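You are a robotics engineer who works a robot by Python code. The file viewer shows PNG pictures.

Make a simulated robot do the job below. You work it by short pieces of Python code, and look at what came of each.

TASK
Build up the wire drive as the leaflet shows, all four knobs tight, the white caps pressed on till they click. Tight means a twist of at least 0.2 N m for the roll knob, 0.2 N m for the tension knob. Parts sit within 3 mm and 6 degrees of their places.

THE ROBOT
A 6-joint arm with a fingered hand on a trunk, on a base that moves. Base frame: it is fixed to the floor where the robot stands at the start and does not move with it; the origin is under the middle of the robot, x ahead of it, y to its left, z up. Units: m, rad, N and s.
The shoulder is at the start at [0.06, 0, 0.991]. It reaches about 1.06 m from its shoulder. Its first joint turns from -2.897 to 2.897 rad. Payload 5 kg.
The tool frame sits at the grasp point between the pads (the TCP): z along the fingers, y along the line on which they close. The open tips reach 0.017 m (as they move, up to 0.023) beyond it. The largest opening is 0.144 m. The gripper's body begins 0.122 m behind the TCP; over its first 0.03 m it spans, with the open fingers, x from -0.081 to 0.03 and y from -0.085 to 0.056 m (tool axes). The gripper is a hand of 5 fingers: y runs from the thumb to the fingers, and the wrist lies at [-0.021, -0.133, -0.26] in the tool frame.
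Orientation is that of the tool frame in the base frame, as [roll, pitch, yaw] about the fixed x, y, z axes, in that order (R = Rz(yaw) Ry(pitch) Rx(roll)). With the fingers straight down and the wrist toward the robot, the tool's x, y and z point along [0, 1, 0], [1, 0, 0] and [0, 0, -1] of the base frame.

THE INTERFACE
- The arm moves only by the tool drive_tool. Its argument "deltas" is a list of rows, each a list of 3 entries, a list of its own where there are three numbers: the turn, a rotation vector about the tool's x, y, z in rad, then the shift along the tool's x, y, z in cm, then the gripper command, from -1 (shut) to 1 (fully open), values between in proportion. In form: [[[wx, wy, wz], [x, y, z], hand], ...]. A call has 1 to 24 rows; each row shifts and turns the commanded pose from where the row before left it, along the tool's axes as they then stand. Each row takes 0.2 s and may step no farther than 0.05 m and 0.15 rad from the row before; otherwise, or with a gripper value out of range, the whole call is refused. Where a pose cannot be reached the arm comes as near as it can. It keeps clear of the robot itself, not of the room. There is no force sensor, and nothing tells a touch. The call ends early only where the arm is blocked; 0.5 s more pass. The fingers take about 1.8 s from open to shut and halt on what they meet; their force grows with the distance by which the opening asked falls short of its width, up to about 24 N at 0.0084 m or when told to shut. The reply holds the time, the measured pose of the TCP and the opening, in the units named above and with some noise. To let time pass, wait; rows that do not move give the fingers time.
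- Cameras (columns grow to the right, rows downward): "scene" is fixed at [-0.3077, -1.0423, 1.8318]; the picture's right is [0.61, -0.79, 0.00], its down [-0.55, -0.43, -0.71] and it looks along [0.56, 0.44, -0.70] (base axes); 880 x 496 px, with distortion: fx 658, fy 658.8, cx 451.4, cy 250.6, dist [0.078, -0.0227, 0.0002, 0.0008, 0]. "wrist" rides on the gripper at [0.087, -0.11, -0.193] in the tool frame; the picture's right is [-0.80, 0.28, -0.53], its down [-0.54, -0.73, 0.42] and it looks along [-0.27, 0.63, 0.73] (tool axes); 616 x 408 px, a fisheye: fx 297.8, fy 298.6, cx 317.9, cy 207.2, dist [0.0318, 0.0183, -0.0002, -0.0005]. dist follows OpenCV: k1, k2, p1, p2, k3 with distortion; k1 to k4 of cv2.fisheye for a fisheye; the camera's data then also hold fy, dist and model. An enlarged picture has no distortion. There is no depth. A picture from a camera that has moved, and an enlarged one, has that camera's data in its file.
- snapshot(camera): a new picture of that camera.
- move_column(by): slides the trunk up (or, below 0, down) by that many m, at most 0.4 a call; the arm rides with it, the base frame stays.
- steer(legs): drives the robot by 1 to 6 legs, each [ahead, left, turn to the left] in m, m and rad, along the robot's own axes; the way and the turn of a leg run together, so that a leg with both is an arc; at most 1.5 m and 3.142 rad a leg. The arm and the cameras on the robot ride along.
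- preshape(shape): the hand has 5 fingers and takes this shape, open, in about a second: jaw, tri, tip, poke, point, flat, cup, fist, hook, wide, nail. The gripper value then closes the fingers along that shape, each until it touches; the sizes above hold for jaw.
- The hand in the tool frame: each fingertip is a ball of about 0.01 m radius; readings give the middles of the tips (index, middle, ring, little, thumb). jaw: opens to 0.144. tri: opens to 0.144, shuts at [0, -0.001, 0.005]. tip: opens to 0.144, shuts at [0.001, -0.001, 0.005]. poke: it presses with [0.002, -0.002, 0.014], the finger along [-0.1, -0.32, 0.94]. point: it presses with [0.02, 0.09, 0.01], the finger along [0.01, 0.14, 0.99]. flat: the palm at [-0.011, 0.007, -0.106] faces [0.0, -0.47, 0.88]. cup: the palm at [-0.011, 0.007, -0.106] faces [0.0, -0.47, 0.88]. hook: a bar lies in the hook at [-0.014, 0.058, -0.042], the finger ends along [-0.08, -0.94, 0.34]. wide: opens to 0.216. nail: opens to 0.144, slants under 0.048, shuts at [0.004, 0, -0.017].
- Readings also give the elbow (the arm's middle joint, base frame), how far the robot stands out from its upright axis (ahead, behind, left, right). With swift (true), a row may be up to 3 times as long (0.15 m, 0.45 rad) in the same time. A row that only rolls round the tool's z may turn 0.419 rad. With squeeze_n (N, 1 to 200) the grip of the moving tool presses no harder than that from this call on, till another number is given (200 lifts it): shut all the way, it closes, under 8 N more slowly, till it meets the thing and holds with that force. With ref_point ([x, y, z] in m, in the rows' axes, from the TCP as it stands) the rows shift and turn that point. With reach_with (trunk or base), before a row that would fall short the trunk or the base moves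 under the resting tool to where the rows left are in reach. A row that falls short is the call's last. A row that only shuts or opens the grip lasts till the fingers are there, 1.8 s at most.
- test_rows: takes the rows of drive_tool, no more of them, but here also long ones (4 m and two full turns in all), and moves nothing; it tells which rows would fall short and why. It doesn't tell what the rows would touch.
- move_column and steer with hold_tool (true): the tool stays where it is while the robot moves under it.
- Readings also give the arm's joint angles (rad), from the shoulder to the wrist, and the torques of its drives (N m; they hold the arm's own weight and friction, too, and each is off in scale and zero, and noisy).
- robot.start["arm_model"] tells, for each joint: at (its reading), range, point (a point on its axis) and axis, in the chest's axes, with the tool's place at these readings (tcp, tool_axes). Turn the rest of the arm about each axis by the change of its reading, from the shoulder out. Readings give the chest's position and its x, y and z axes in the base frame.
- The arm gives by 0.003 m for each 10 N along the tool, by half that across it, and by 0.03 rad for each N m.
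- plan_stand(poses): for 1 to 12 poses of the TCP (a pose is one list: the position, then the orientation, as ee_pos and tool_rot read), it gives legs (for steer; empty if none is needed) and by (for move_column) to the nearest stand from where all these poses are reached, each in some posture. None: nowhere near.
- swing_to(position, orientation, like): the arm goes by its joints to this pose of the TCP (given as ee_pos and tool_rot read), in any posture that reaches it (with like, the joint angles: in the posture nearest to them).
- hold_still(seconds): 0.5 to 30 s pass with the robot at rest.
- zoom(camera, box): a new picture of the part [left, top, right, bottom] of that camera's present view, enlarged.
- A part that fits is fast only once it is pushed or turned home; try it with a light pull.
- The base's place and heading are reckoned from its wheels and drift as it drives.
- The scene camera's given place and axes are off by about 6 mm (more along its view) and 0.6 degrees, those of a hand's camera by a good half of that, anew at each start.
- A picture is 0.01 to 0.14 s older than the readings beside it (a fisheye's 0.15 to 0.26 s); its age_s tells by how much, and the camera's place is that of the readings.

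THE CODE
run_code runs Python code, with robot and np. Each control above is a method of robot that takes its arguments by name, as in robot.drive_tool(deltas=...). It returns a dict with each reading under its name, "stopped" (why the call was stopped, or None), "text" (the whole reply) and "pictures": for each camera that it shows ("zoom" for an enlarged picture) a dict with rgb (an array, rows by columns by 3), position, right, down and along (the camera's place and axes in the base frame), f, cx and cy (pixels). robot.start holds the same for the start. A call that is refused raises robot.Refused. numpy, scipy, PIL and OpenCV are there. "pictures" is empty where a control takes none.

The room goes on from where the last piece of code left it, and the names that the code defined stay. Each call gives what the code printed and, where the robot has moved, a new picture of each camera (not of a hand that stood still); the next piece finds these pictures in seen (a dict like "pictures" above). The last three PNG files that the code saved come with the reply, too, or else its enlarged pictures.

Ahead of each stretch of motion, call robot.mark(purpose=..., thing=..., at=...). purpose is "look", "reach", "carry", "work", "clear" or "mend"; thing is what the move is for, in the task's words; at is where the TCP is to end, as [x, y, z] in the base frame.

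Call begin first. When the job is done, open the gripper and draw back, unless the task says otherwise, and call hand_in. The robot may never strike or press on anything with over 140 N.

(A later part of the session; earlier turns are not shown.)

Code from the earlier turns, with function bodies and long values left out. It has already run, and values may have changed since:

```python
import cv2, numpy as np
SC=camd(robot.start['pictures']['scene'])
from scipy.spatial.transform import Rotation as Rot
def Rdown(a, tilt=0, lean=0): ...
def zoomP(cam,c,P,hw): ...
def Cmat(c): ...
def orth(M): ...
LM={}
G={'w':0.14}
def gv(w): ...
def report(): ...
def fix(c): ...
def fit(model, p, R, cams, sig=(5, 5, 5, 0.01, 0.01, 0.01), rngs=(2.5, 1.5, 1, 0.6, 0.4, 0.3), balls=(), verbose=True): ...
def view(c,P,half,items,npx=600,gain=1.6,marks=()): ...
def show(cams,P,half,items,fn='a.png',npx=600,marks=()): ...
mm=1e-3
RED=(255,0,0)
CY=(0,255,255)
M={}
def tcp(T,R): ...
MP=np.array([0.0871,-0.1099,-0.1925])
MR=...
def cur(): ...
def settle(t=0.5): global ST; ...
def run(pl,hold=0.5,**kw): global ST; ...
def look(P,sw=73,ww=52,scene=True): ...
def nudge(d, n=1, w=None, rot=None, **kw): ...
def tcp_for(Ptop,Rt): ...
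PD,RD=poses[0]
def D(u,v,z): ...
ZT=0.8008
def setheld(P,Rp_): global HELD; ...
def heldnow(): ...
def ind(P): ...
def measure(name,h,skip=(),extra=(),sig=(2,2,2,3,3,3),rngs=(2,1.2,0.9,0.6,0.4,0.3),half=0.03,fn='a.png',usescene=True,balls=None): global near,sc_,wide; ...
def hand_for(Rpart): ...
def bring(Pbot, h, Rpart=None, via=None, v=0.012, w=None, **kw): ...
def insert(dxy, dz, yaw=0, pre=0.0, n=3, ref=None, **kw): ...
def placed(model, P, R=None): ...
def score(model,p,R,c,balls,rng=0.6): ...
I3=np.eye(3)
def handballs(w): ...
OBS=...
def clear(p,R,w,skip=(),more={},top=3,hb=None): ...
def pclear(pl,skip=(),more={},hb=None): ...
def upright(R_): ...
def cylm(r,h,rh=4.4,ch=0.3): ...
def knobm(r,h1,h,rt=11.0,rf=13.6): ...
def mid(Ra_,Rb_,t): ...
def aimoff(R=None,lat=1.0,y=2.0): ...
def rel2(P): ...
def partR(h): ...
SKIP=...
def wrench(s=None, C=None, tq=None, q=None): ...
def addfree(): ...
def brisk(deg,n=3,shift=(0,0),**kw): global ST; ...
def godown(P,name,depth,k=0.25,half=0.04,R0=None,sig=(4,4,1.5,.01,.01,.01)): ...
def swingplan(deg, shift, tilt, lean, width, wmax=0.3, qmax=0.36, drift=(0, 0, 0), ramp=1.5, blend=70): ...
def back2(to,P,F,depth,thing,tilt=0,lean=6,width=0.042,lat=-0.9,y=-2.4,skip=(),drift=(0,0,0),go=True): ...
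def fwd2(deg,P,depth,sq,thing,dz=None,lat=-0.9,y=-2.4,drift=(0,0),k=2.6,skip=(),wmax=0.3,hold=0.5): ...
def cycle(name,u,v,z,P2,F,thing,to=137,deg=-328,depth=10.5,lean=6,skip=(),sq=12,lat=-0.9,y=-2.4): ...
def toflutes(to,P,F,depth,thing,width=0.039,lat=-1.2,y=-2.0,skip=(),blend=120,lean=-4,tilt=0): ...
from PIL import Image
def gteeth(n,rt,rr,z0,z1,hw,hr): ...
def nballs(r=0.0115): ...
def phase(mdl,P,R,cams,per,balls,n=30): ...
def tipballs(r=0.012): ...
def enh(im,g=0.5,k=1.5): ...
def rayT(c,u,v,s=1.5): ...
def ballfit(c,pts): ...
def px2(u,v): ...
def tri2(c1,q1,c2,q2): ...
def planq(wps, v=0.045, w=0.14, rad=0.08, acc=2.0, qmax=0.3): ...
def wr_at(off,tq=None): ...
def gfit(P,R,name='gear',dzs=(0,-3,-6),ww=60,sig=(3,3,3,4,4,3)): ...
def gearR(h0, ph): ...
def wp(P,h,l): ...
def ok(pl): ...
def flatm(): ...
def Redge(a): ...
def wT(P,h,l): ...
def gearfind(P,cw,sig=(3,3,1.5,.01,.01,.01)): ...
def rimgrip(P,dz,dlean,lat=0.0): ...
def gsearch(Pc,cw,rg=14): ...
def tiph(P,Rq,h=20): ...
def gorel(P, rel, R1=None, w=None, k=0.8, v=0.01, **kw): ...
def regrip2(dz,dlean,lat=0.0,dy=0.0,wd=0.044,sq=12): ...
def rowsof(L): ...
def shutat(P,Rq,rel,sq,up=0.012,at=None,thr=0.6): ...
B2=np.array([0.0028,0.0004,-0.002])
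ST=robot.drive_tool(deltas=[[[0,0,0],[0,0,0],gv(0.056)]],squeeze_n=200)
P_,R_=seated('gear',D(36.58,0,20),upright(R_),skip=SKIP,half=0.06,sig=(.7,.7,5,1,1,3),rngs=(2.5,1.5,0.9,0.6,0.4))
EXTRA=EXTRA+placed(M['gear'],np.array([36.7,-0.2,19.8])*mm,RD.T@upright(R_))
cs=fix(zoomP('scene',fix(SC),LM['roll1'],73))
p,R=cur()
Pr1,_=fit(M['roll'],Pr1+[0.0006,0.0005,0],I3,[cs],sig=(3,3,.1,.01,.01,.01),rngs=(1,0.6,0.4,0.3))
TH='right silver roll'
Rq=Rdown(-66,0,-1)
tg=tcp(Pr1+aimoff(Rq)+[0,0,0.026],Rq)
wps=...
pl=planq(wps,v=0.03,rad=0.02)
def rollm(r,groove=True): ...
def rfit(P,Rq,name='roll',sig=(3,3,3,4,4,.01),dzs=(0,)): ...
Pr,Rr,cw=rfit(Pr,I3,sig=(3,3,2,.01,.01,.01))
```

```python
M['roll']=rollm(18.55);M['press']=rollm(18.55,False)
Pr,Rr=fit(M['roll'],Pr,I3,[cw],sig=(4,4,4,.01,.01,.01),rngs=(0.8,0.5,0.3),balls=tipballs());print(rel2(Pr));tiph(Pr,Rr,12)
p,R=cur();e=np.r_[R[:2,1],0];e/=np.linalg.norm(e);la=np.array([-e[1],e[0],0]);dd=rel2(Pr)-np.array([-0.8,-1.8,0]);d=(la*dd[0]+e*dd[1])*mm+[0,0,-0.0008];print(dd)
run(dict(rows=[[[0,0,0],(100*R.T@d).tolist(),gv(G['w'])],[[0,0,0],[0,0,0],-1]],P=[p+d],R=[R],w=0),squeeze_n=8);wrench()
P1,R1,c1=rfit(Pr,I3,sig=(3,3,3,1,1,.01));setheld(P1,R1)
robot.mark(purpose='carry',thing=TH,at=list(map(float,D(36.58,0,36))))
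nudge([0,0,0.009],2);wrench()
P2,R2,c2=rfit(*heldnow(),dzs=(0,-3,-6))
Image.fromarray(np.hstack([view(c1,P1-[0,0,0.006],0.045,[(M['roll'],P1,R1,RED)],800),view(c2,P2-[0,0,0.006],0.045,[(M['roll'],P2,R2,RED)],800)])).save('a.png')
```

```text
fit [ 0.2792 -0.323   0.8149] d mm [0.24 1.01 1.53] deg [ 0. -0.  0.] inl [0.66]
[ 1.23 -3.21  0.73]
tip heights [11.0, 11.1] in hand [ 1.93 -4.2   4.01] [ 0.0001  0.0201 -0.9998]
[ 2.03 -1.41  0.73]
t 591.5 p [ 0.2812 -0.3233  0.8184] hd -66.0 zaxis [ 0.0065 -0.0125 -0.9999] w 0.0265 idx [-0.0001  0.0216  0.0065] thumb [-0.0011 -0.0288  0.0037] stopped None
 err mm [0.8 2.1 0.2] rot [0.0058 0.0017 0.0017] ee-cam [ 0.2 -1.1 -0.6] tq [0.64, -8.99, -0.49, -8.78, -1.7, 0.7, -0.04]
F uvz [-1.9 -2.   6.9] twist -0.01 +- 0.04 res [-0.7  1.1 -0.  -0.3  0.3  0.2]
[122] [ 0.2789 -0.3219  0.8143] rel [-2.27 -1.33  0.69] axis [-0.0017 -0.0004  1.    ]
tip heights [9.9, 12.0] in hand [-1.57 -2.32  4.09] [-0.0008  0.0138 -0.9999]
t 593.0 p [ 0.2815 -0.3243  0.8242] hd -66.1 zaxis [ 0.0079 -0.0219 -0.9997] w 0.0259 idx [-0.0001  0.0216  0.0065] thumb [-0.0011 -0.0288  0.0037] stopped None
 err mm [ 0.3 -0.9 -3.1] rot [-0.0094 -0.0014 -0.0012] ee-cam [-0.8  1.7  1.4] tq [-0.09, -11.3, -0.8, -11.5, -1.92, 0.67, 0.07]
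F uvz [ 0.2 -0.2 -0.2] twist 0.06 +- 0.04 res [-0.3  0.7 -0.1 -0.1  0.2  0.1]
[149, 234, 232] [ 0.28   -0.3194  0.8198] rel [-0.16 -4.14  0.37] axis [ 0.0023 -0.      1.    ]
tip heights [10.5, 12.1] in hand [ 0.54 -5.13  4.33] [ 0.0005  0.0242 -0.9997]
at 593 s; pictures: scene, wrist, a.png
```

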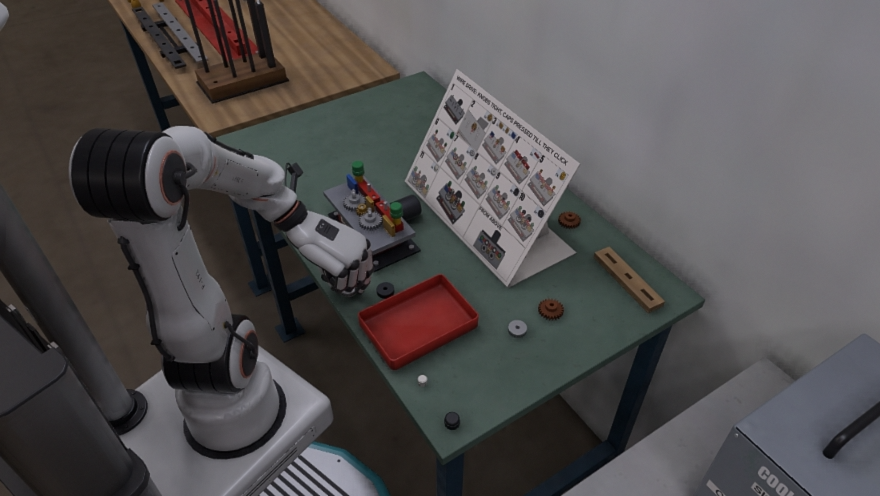

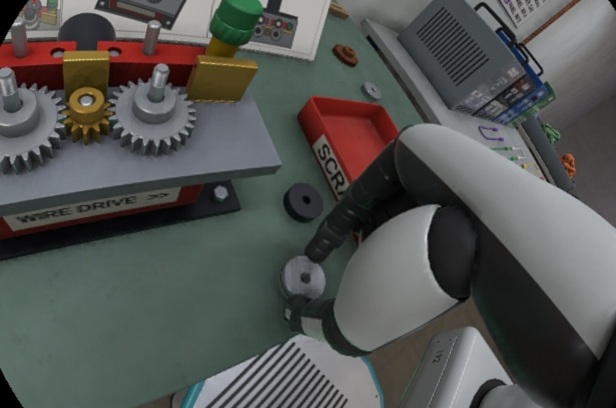

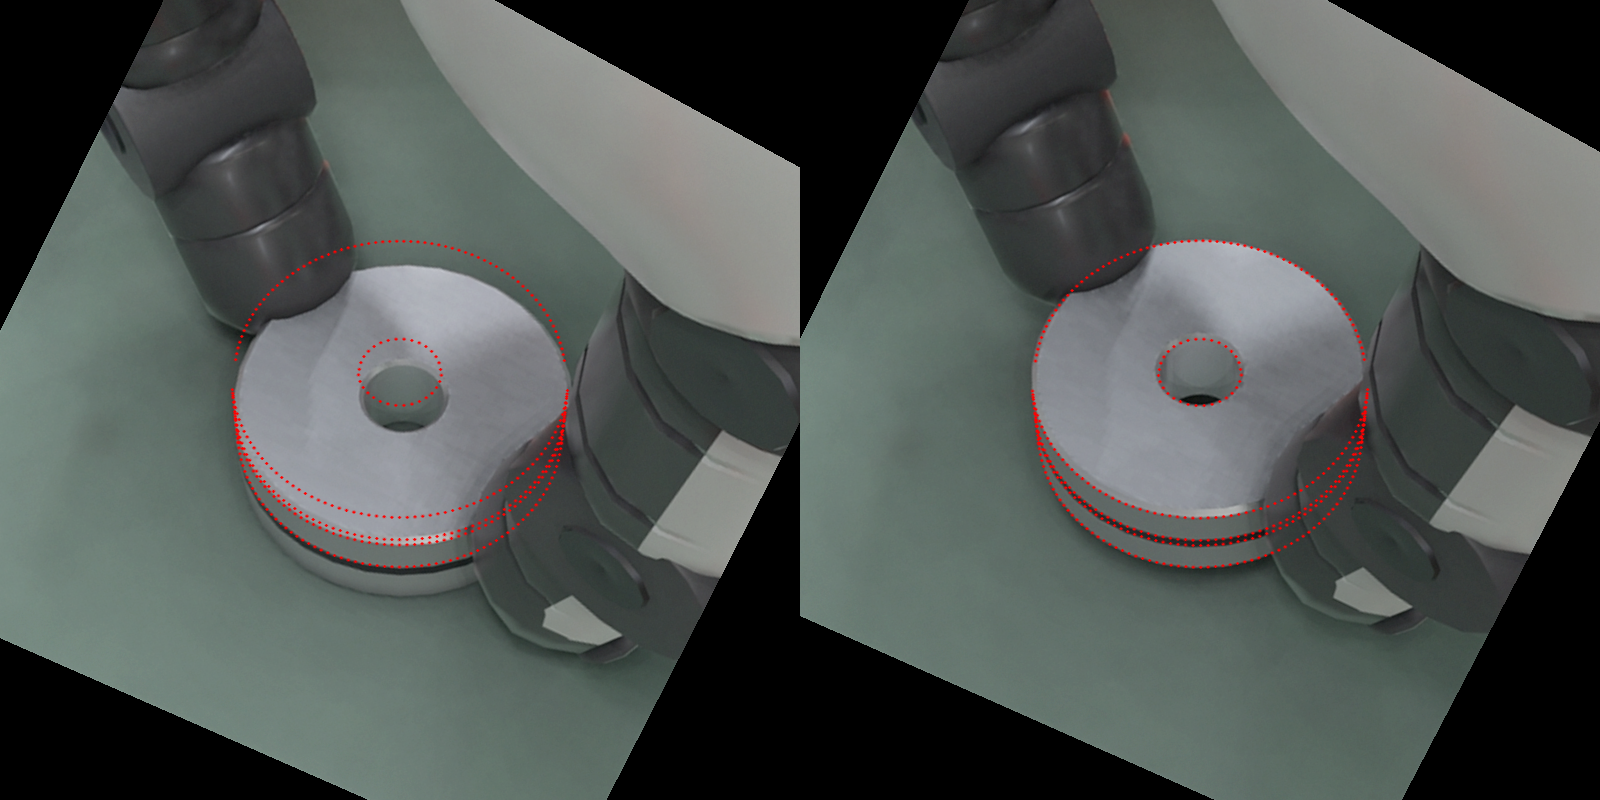

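```python
def incam(P,Rq,c):
    C=np.c_[c['right'],c['down'],c['along']];return C.T@(P-c['position']),C.T@Rq[:,2]
def intool(P,Rq,c,cref):
    # pose of a part in the tool frame, from the full wrist picture's camera data
    R=orth(Cmat(cref))@MR.T;p=cref['position']-R@MP;return (R.T@(P-p)*1000).round(2),(R.T@Rq[:,2]).round(4)
Pa,Ra=fit(M['roll'],P1+[0.001,0.003,0],R1,[c1],sig=(3,3,3,3,3,.01),rngs=(1.5,1,0.6,0.4,0.3),balls=[],verbose=True)
print('before lift (cam)',(np.linalg.norm(Pa-c1['position'])*1000).round(2),Pa,' after',(np.linalg.norm(P2-c2['position'])*1000).round(2))
setheld(P2,R2);t0=ST['time_s'];settle(1.2);report()
P3,R3,c3=rfit(*heldnow(),dzs=(0,-2));print(ST['time_s']-t0)
Image.fromarray(np.hstack([view(c1,Pa-[0,0,0.006],0.045,[(M['roll'],Pa,Ra,RED)],700),view(c2,P2-[0,0,0.006],0.045,[],700),view(c3,P3-[0,0,0.006],0.045,[],700)])).save('a.png')
```

```text
fit [ 0.2793 -0.3183  0.8143] d mm [-0.58  0.59  0.07] deg [0.71 0.55 0.  ] inl [0.7]
before lift (cam) 232.96 [ 0.2793 -0.3183  0.8143]  after 233.29
t 594.2 p [ 0.2815 -0.3242  0.8242] hd -66.1 zaxis [ 0.0079 -0.0218 -0.9997] w 0.0259 idx [-0.0001  0.0216  0.0065] thumb [-0.0011 -0.0288  0.0037] stopped None
[239, 237] [ 0.28   -0.319   0.8204] rel [ 0.03 -4.5   1.03] axis [ 0.0015 -0.0052  1.    ]
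tip heights [9.9, 11.3] in hand [ 0.73 -5.47  3.67] [-0.0023  0.0286 -0.9996]
1.2000000000000455
at 594 s; pictures: scene, wrist
```

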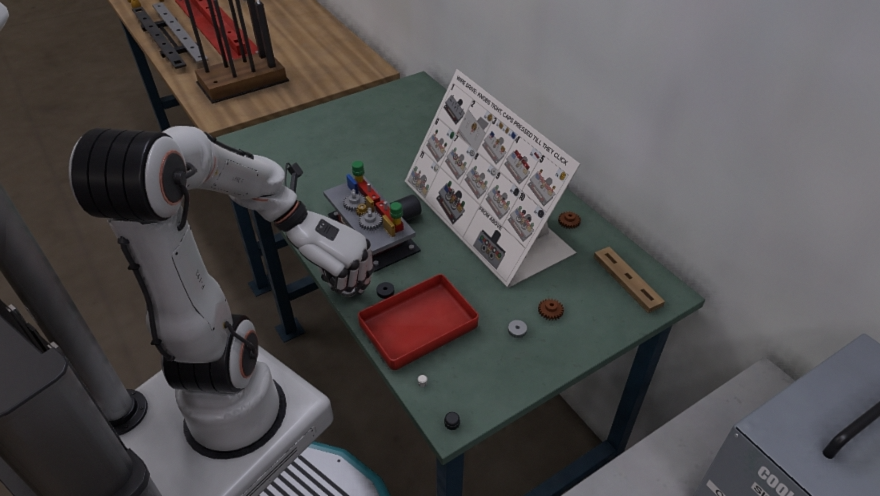

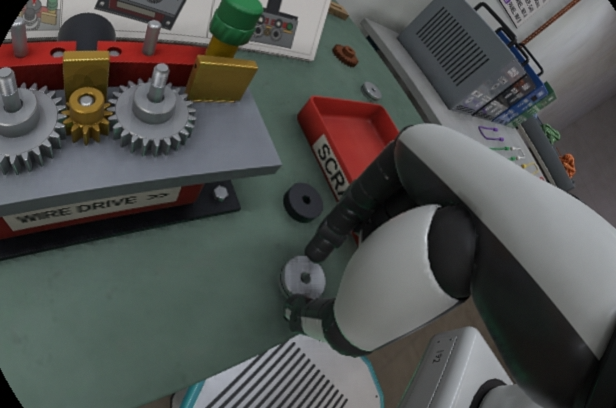

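```python
setheld((P2+P3)/2,R3);del OBS['roll1']
def overstud(u,v,zb,h,hgt,vias,skip=(),w=0.03,vv=0.032):
    Rp_=partR(h);Rt=hand_for(Rp_);p,R=cur();wps=[]
    for (a,b,c,t) in vias: Rm=mid(R,Rt,t);wps.append((tcp_for(D(a,b,c+hgt),Rm),Rm,None))
    wps+=[(tcp_for(D(u,v,zb+hgt+14)-B2,Rt),Rt,None),(tcp_for(D(u,v,zb+hgt)-B2,Rt),Rt,None)]
    pl=planq(wps,v=vv,rad=0.02);pclear(pl,skip=skip,hb=lambda w_:handballs(w));return pl
pl=overstud(36.58,0,44,-42,12,[(132,-106,-20,0.05),(85,-60,55,0.6)],skip=('table',))
Rt=pl['R'][-1];print(clear(tcp_for(D(36.58,0,32),Rt),Rt,0.03,skip=('rR',),top=4),clear(tcp_for(D(36.58,0,32),Rt),Rt,0.041,skip=('rR',),top=4))
if ok(pl):
    run(pl);wrench()
    P2,R2,c3=rfit(*heldnow(),dzs=(0,-2));setheld(P2,R2)
    P_,R_=measure('roll',0.012,skip=SKIP,extra=EXTRA,sig=(1,1,1.5,1,1,.01),rngs=(1.2,0.9,0.6,0.4,0.3),half=0.045,usescene=True)
```

```text
least clearance [((10.8, 'inail', 'kR'), 7), ((11.2, 'idx', 'kR'), 8), ((11.2, 'idx', 'kR'), 9)]
[(0.8, 'idx', 'apR'), (1.1, 'inail', 'aR'), (4.1, 'thumb', 'hubR'), (5.4, 'idx', 'gR')] [(1.1, 'idx', 'apR'), (1.3, 'inail', 'aR'), (5.8, 'idx', 'gR'), (6.5, 'mid', 'kR')]
rows 10 ikerr 0.0000 maxdq 0.10 sv 0.119 q4 2.13..2.50 q [-0.48 -0.07  0.    2.14 -1.09  1.15  1.32] leaf ('tip', np.float64(0.185))
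every row is in reach
t 597.2 p [ 0.4188 -0.2678  0.934 ] hd -42.3 zaxis [ 0.0177 -0.0175 -0.9997] w 0.0272 idx [0.0006 0.0231 0.0061] thumb [-0.0008 -0.028   0.0043] stopped None
 err mm [1.  0.2 1.8] rot [ 0.0007  0.0003 -0.0052] ee-cam [-0.8 -0.6  0.5] tq [0.08, -17.24, -0.22, -14.99, -2.26, -0.49, 0.05]
F uvz [-0.1 -0.4  0.1] twist 0.05 +- 0.04 res [-0.1 -0.2  0.3 -0.1 -0.   0.1]
[239, 239] [ 0.4159 -0.2641  0.9298] rel [ 0.12 -3.76  0.67] axis [-0.0068  0.0025  1.    ]
tip heights [10.4, 11.3] in hand [ 0.82 -4.74  4.04] [-0.0038  0.0182 -0.9998]
reg shift mm [ 2.6  -0.82 -1.55] deg [0.16 0.1  0.13] scores [2111, 2106, 2105, 2105, 2098]
fit [ 0.4186 -0.2649  0.9283] d mm [0.08 0.05 0.05] deg [-0.08  0.28 -0.  ] inl [0.63, 0.5]
top [37.22  1.78 58.29] bottom [37.26  1.81 46.29] rel [-2.6  2.7  0.7] axis [-0.003 -0.003  1.   ] yaw 132.1
at 597 s; pictures: scene, wrist, a.png
```

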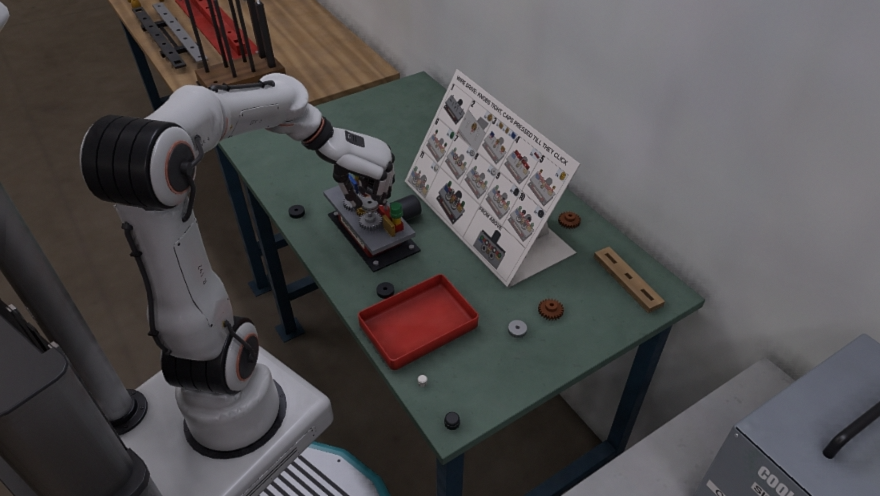

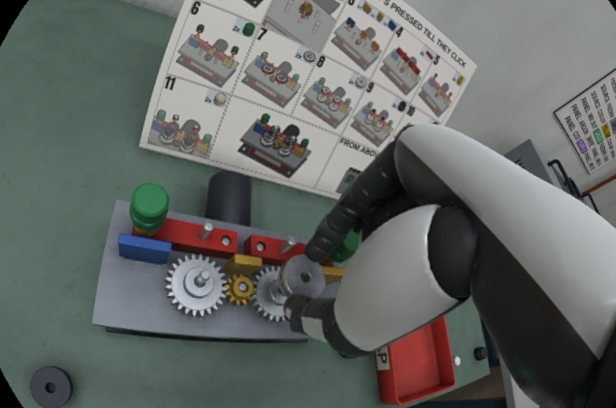

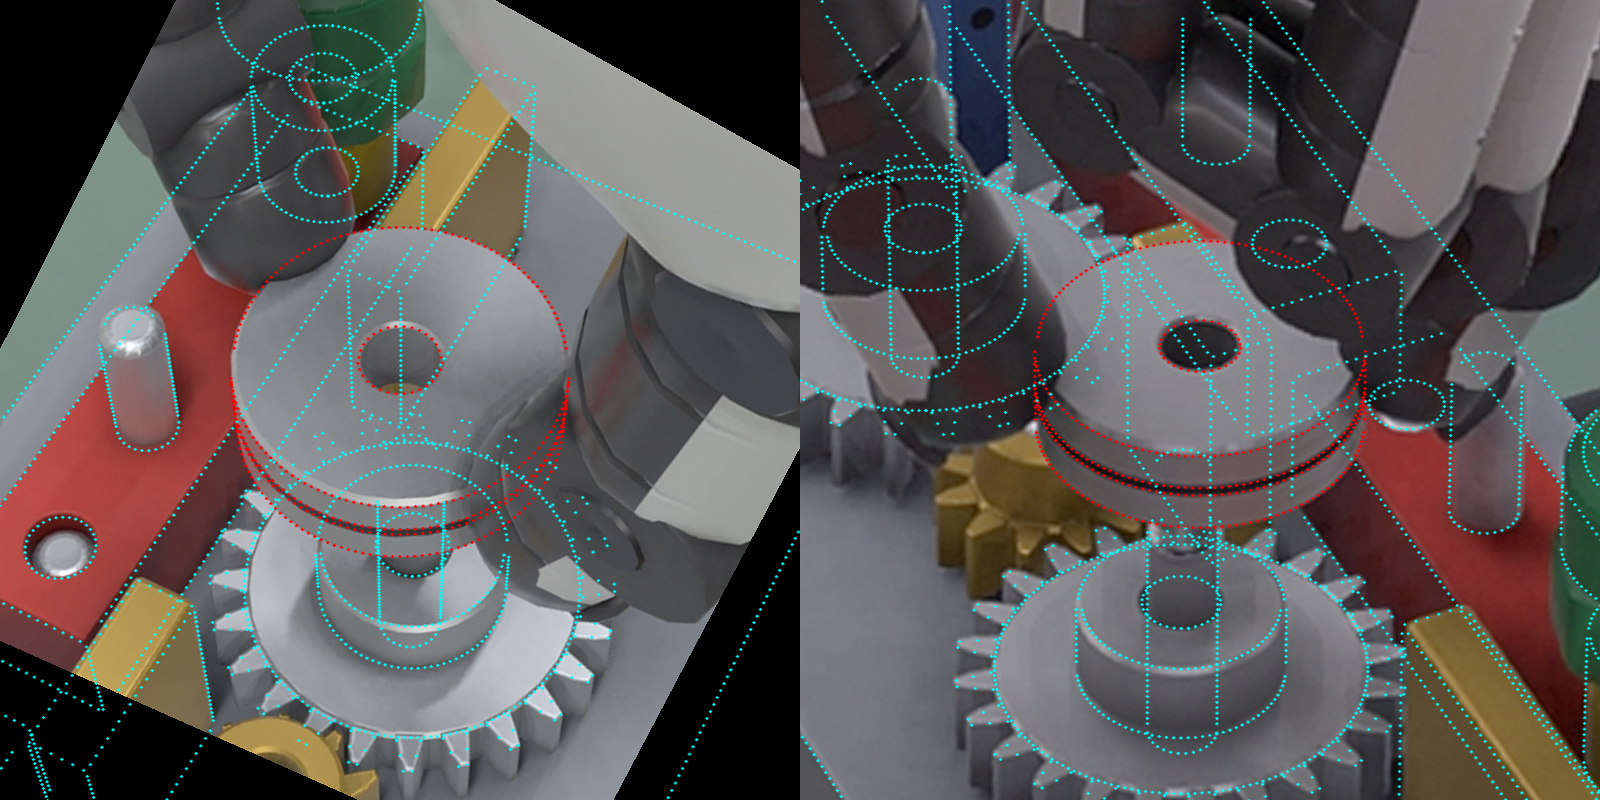

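```python
def centre(u,v,zb,hgt,k=0.75,yaw=0,name='roll',half=0.045,sig=(1.5,1.5,1.5,1,1,.01),lev=1.0):
    P_,R_=heldnow();b=ind(P_-R_[:,2]*hgt*mm);tgb=D(b[0]+k*(u-b[0]),b[1]+k*(v-b[1]),zb)
    Ru=Rot.from_rotvec(RD[:,2]*np.radians(yaw)).as_matrix()@mid(R_,upright(R_),lev);bring(tgb,hgt*mm,Rpart=Ru,v=0.004)
    return measure(name,hgt*mm,skip=SKIP,extra=EXTRA,sig=sig,rngs=(2,1.5,0.9,0.6,0.4,0.3),half=half,usescene=True)
P_,R_=centre(36.58,0,41.8,12,yaw=-5)
```

```text
t 598.5 p [ 0.4163 -0.2685  0.9286] hd -47.1 zaxis [ 0.0108 -0.0128 -0.9999] w 0.0272 idx [0.0006 0.0231 0.0061] thumb [-0.0008 -0.028   0.0043] stopped None
 err mm [-3.6 -0.5  0.7] rot [-0.0008  0.0023  0.0014] ee-cam [-1.1 -0.2  1.7] tq [0.1, -17.86, -0.46, -15.01, -2.25, -0.41, -0.02]
reg shift mm [ 3.    0.42 -1.54] deg [ 0.15 -0.04  0.08] scores [2015, 2014, 2013, 2013, 2012]
fit [ 0.4168 -0.2639  0.9233] d mm [0.04 0.19 0.29] deg [ 0.1   0.52 -0.  ] inl [0.6, 0.49]
top [36.87 -0.16 53.28] bottom [36.87 -0.29 41.28] rel [-2.3  3.1  1. ] axis [0.    0.011 1.   ] yaw 127.3
at 599 s; pictures: scene, wrist, a.png
```

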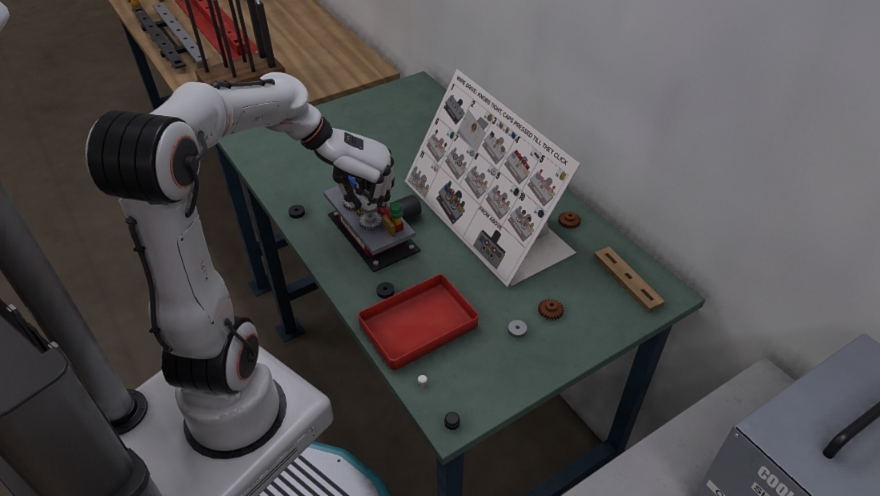

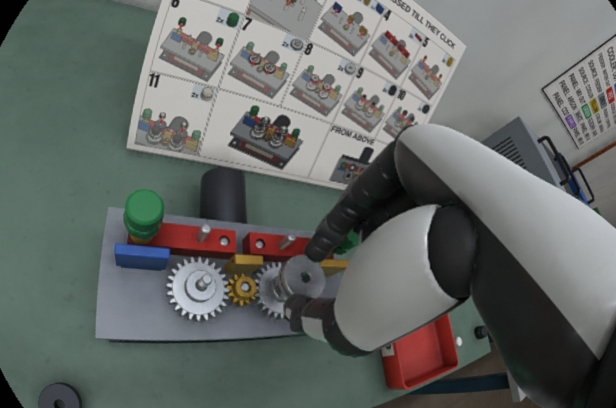

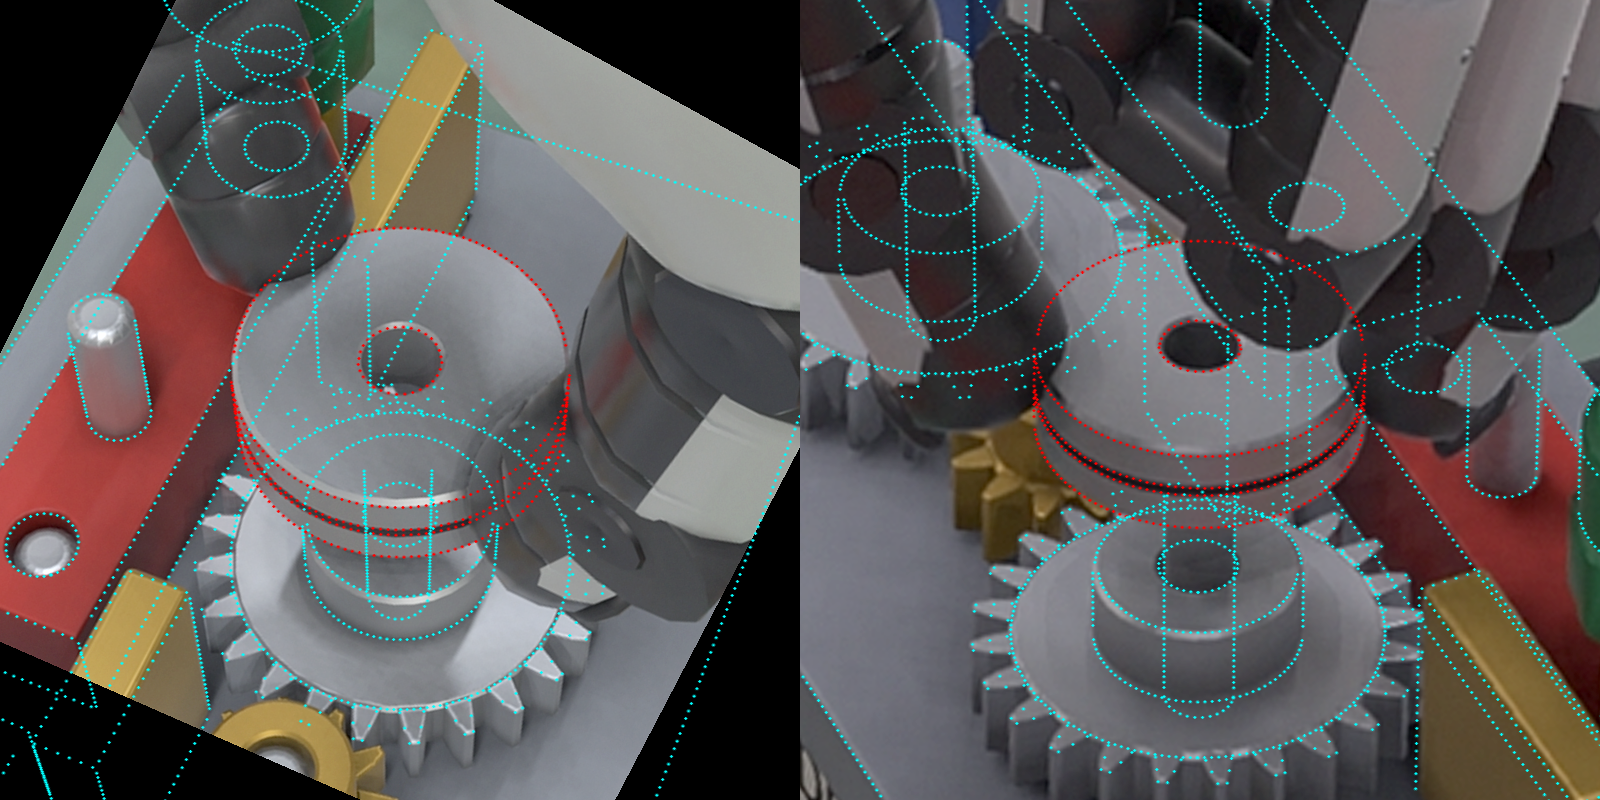

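```python
import inspect
print(cur())
```

```text
(array([ 0.4193, -0.2681,  0.9271]), array([[ 0.7315,  0.6817,  0.0116],
       [ 0.6818, -0.7314, -0.0101],
       [ 0.0015,  0.0153, -0.9999]]))
at 599 s; pictures: none, as the robot has not moved
```

```python
robot.mark(purpose='carry',thing='right silver roll',at=list(map(float,tcp_for(D(36.58,0,32.5),cur()[1]))))
wrench()
insert((-0.3,0.5),13,n=4)
wrench()
P_,R_=measure('roll',0.012,skip=SKIP,extra=EXTRA,sig=(1.5,1.5,2,2,2,.01),half=0.045)
```

```text
F uvz [-0.1 -0.  -0.3] twist -0.01 +- 0.04 res [ 0.7 -0.  -0.5  0.6 -0.2 -0.2]
t 600.5 p [ 0.4178 -0.2673  0.9164] hd -47.0 zaxis [ 0.012  -0.0118 -0.9999] w 0.0272 idx [0.0006 0.0231 0.0061] thumb [-0.0008 -0.028   0.0043] stopped None
 err mm [-2.1  0.7  2.3] rot [-0.0017 -0.0005 -0.0004] ee-cam [-2.1 -1.   0.4] tq [-0.25, -18.41, -0.67, -14.93, -2.27, -0.31, 0.05]
F uvz [ 0.2  0.3 -1.1] twist 0.04 +- 0.04 res [-0.4  0.   0.3 -0.3  0.1  0.1]
reg shift mm [ 1.7  -0.84 -3.12] deg [-0.39 -0.32 -0.02] scores [1929, 1918, 1916, 1916, 1883]
fit [ 0.4171 -0.2635  0.9101] d mm [0.15 0.32 0.58] deg [ 0.47  1.71 -0.  ] inl [0.5, 0.57]
top [36.41  0.01 40.06] bottom [36.5  -0.39 28.06] rel [-2.2  3.4  1.6] axis [-0.008  0.034  0.999] yaw 127.2
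at 600 s; pictures: scene, wrist, a.png
```

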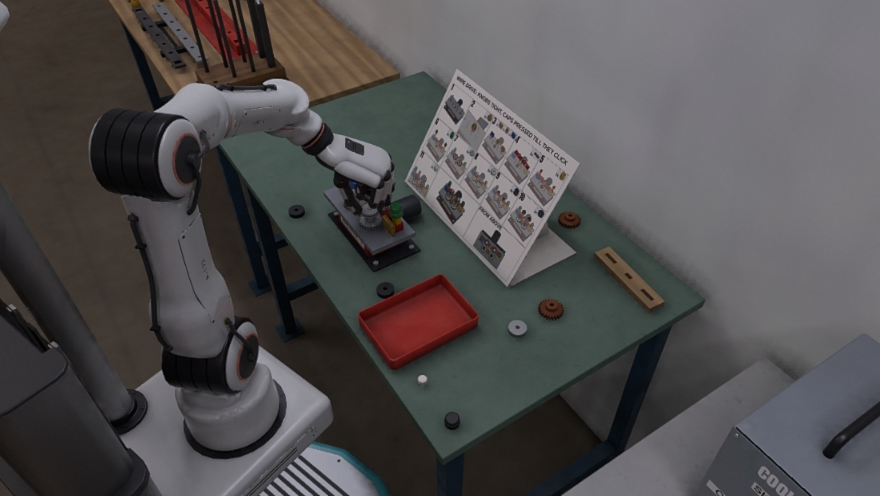

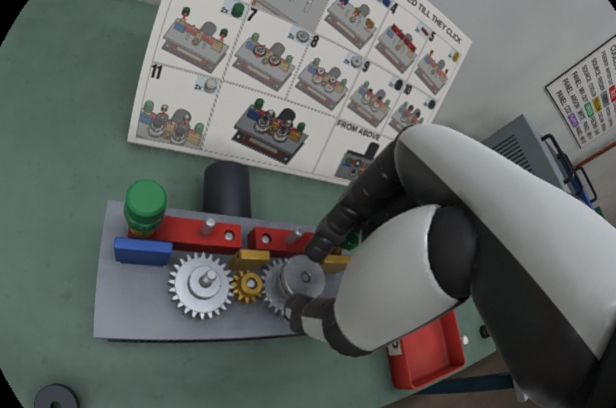

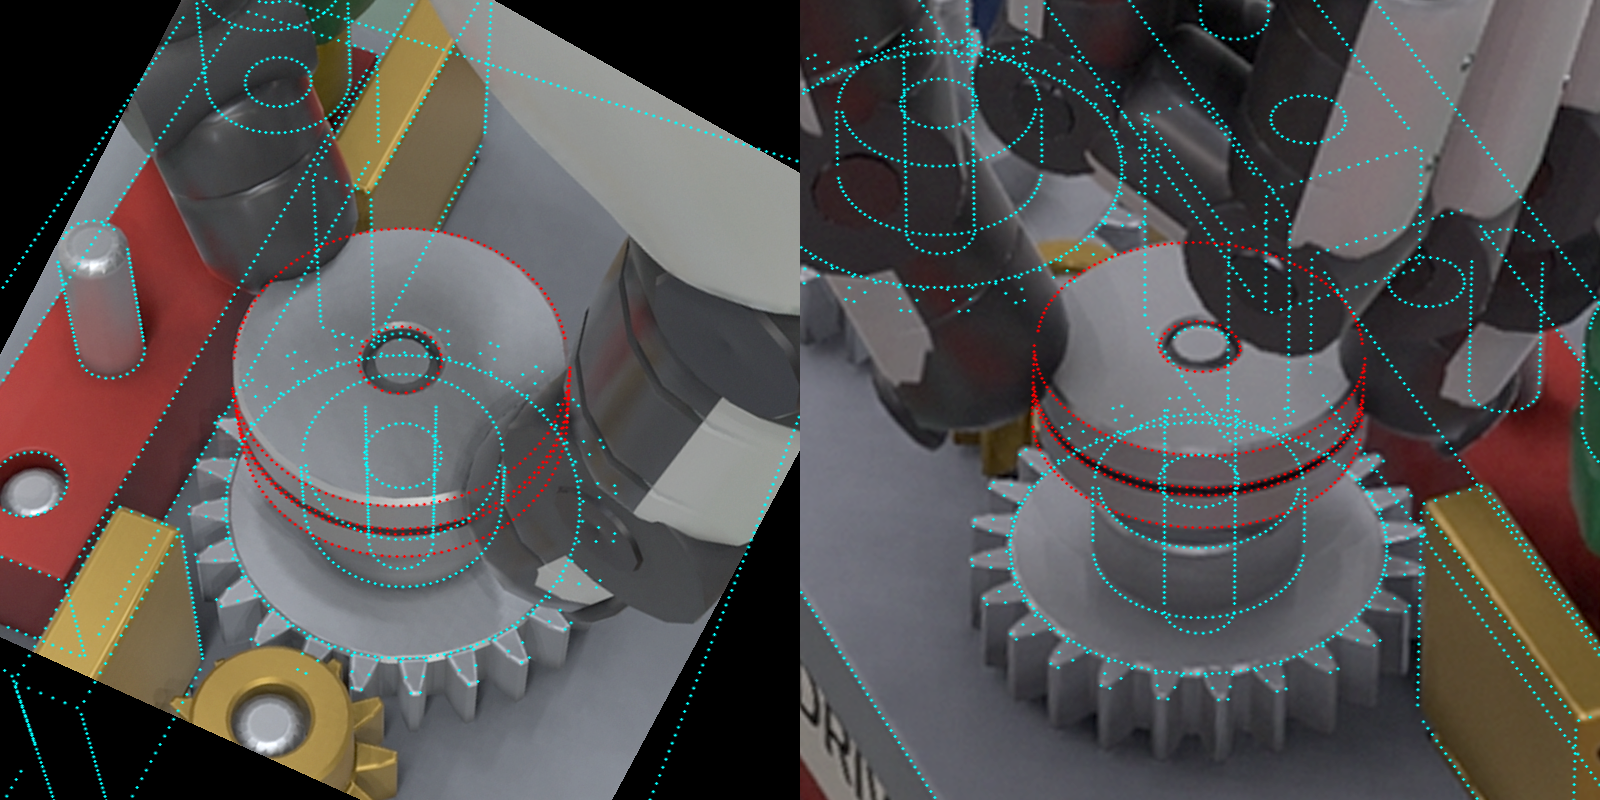

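```python
insert((0,0.2),8.0,n=3)
wrench()
P_,R_=measure('roll',0.012,skip=SKIP,extra=EXTRA,sig=(1.5,1.5,2,2,2,.01),half=0.045)
```

```text
t 602.0 p [ 0.4168 -0.2682  0.9087] hd -47.0 zaxis [ 0.0113 -0.013  -0.9999] w 0.0267 idx [0.0007 0.0221 0.0052] thumb [-0.0012 -0.0292  0.0045] stopped None
 err mm [-2.8 -0.1  3.3] rot [0.0056 0.0064 0.0003] ee-cam [-1.3 -0.5  0.3] tq [0.09, -17.98, -0.42, -14.24, -2.14, -0.2, -0.03]
F uvz [-0.3  0.1  0.2] twist -0.00 +- 0.04 res [ 0.3 -0.1 -0.2  0.3 -0.1 -0.1]
reg shift mm [ 2.7  -0.23 -3.45] deg [-0.37 -0.35 -0.06] scores [1845, 1835, 1822, 1818, 1815]
fit [ 0.4169 -0.2636  0.9018] d mm [-0.25  0.21 -0.21] deg [-0.22 -0.82  0.  ] inl [0.49, 0.59]
top [36.61 -0.11 31.78] bottom [36.7  -0.33 19.78] rel [-2.4  3.6  1.4] axis [-0.008  0.019  1.   ] yaw 127.2
at 602 s; pictures: scene, wrist, a.png
```

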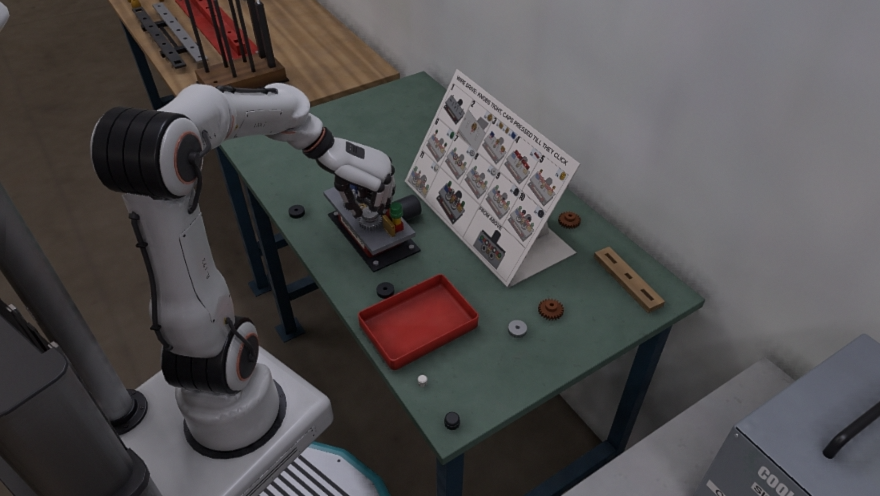

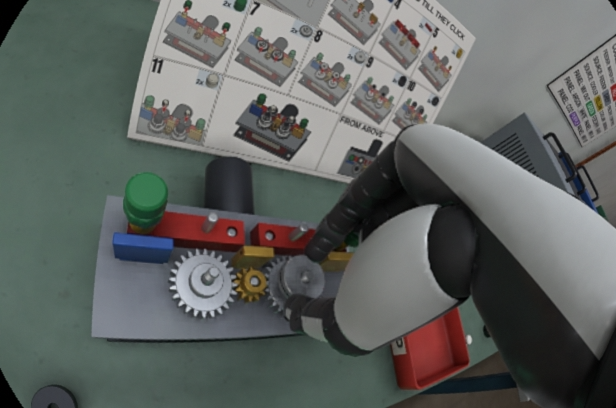

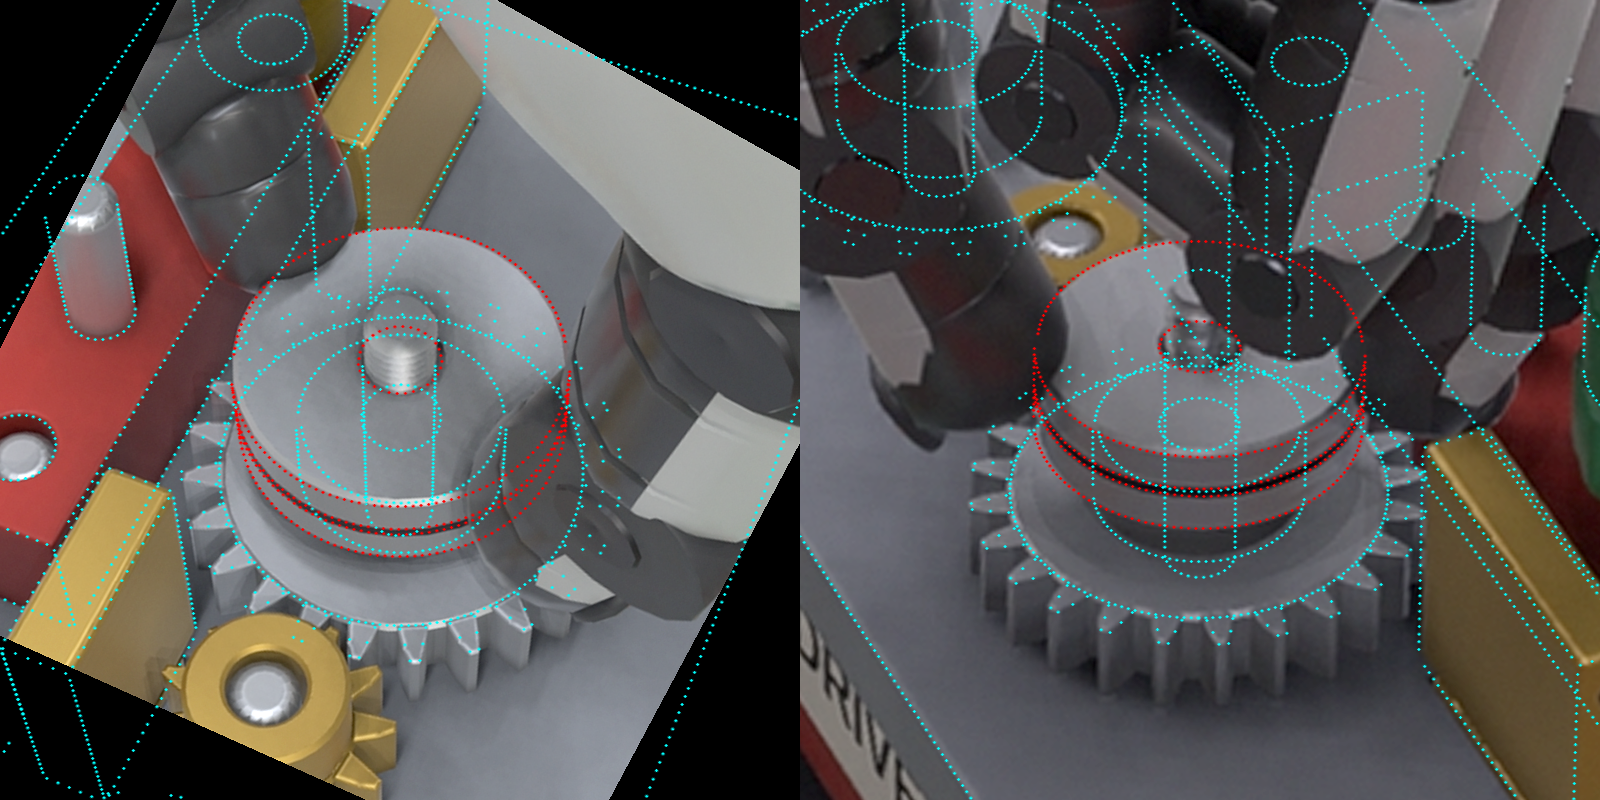

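```python
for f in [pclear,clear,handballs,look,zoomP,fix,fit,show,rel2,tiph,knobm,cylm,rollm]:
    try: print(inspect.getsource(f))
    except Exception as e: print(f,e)
print(OBS.keys());print(LM);print(SKIP);print([type(e) for e in EXTRA][:3],len(EXTRA))
P2=np.array(LM['roll2']);c=fix(zoomP('scene',fix(SC),P2,60))
Pq,Rq=fit(M['roll'],np.r_[P2[:2],ZT+0.012],np.eye(3),[c],sig=(4,4,.01,.01,.01,.01),rngs=(4,2,1,0.6,0.4))
print(Pq,ind(Pq));show([c],Pq,0.04,[(M['roll'],Pq,Rq,CY)],npx=600,fn='a.png')
```

```text
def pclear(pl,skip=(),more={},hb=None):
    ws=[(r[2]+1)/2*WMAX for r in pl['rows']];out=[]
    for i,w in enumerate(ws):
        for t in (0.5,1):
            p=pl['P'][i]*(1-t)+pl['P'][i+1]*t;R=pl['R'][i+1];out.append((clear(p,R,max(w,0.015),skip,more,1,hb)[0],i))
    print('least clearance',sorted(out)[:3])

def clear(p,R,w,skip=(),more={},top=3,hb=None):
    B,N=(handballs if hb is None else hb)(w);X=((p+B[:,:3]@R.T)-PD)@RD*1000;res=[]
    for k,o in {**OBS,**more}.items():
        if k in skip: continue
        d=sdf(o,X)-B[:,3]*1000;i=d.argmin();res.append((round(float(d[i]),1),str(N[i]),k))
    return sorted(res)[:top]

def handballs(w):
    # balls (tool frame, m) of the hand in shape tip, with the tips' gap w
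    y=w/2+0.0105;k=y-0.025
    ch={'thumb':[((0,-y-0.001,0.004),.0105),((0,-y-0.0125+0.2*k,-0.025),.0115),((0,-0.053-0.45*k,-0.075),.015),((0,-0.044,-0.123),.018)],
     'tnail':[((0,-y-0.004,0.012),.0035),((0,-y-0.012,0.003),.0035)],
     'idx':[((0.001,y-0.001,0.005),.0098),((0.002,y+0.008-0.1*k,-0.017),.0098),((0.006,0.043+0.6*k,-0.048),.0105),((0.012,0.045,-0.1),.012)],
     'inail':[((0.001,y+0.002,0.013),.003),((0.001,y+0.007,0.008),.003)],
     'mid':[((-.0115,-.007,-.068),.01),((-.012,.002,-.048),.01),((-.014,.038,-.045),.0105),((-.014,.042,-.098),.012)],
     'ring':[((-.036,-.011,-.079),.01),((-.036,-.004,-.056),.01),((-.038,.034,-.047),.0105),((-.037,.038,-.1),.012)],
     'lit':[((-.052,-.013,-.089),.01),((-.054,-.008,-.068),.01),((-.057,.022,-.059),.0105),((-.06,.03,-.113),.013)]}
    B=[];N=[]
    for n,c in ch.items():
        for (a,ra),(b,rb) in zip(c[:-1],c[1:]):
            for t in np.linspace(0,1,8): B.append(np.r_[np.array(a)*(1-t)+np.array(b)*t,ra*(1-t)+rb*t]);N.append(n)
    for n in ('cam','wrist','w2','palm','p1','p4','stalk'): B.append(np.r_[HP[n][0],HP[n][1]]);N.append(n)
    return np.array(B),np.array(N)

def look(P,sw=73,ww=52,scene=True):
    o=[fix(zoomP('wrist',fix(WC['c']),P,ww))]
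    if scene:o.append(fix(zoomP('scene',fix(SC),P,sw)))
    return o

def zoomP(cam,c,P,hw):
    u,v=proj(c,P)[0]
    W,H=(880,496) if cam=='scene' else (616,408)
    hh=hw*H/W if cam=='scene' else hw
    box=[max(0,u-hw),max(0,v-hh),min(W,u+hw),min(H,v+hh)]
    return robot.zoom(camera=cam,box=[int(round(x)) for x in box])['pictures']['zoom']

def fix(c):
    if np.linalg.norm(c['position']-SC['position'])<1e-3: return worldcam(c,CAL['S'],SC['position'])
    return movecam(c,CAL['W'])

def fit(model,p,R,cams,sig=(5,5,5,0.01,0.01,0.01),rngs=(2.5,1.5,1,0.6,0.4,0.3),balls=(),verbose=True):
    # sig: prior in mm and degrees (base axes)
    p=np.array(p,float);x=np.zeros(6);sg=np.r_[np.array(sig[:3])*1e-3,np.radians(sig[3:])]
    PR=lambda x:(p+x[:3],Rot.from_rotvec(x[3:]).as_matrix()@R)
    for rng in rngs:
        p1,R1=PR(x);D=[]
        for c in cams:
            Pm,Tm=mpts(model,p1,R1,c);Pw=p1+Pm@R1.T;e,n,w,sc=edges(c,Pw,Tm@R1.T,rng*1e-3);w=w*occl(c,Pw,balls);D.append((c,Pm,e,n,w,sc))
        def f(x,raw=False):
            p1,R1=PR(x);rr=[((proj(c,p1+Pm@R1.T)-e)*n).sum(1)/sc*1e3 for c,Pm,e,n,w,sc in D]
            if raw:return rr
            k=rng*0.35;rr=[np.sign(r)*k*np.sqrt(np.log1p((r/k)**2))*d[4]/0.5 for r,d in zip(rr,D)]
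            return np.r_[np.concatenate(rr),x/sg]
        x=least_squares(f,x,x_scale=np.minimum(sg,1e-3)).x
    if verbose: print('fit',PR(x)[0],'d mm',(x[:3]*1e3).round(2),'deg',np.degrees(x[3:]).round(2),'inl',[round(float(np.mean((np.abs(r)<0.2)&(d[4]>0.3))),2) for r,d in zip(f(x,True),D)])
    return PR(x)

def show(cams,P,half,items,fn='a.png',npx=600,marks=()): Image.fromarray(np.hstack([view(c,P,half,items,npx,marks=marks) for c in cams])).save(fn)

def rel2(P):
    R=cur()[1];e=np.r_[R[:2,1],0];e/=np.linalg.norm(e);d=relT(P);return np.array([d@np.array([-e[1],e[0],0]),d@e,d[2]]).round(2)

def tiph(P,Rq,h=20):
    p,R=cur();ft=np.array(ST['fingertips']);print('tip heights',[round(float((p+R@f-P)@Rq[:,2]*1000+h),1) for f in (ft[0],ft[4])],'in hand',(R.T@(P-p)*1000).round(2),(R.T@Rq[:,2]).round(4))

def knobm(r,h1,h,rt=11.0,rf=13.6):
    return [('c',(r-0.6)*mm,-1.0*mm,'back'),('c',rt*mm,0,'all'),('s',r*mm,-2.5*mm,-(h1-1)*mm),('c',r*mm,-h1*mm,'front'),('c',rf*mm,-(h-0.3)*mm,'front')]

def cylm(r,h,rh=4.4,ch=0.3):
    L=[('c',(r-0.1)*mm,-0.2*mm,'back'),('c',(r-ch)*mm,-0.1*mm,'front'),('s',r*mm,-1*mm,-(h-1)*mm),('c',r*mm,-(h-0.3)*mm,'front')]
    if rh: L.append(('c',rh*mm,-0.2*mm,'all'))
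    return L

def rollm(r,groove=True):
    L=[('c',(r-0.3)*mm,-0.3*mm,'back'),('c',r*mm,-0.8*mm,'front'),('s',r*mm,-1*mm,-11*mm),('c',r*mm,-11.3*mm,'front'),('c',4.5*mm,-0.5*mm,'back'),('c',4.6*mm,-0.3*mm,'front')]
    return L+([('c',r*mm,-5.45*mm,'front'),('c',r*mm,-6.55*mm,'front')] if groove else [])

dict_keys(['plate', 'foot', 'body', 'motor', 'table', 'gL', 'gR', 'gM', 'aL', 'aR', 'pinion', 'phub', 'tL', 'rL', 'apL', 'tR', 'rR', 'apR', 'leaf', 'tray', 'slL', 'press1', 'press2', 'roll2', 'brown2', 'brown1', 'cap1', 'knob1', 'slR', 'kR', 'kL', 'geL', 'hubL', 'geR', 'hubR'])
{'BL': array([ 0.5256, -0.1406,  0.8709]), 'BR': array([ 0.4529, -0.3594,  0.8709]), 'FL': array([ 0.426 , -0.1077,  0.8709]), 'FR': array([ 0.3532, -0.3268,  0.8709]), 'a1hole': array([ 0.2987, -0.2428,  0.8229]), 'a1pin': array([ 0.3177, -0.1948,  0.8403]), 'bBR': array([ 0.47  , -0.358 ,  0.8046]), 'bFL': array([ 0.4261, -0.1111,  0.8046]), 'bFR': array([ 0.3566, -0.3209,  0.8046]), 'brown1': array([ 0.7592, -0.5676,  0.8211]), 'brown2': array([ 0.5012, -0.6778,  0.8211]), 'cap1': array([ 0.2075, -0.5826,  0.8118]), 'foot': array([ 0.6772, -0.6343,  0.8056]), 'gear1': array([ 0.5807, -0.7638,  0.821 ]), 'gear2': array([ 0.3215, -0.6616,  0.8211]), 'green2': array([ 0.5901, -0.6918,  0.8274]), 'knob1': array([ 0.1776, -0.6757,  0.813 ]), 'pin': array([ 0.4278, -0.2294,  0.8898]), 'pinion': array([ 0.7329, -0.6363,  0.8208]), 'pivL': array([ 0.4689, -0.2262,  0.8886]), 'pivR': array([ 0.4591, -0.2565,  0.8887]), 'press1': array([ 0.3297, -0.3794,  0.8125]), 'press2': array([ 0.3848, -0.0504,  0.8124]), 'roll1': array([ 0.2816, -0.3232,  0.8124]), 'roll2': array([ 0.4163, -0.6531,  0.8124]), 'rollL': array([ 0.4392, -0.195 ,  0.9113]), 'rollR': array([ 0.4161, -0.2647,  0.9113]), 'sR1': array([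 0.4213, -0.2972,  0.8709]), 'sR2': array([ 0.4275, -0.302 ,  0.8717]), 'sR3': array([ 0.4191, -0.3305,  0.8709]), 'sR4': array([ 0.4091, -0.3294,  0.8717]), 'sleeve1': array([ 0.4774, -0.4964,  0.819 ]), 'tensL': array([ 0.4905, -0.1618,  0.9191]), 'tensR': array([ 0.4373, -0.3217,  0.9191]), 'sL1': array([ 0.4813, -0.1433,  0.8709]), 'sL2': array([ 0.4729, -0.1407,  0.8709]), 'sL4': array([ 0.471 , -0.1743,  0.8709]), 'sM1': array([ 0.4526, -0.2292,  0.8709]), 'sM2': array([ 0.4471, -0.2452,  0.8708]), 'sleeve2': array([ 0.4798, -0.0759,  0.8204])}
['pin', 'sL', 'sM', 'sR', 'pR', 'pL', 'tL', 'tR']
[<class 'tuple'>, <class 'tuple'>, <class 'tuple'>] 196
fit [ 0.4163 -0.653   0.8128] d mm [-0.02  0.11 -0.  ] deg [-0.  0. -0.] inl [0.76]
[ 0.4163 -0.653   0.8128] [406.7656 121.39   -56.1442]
at 602 s; pictures: a.png
```

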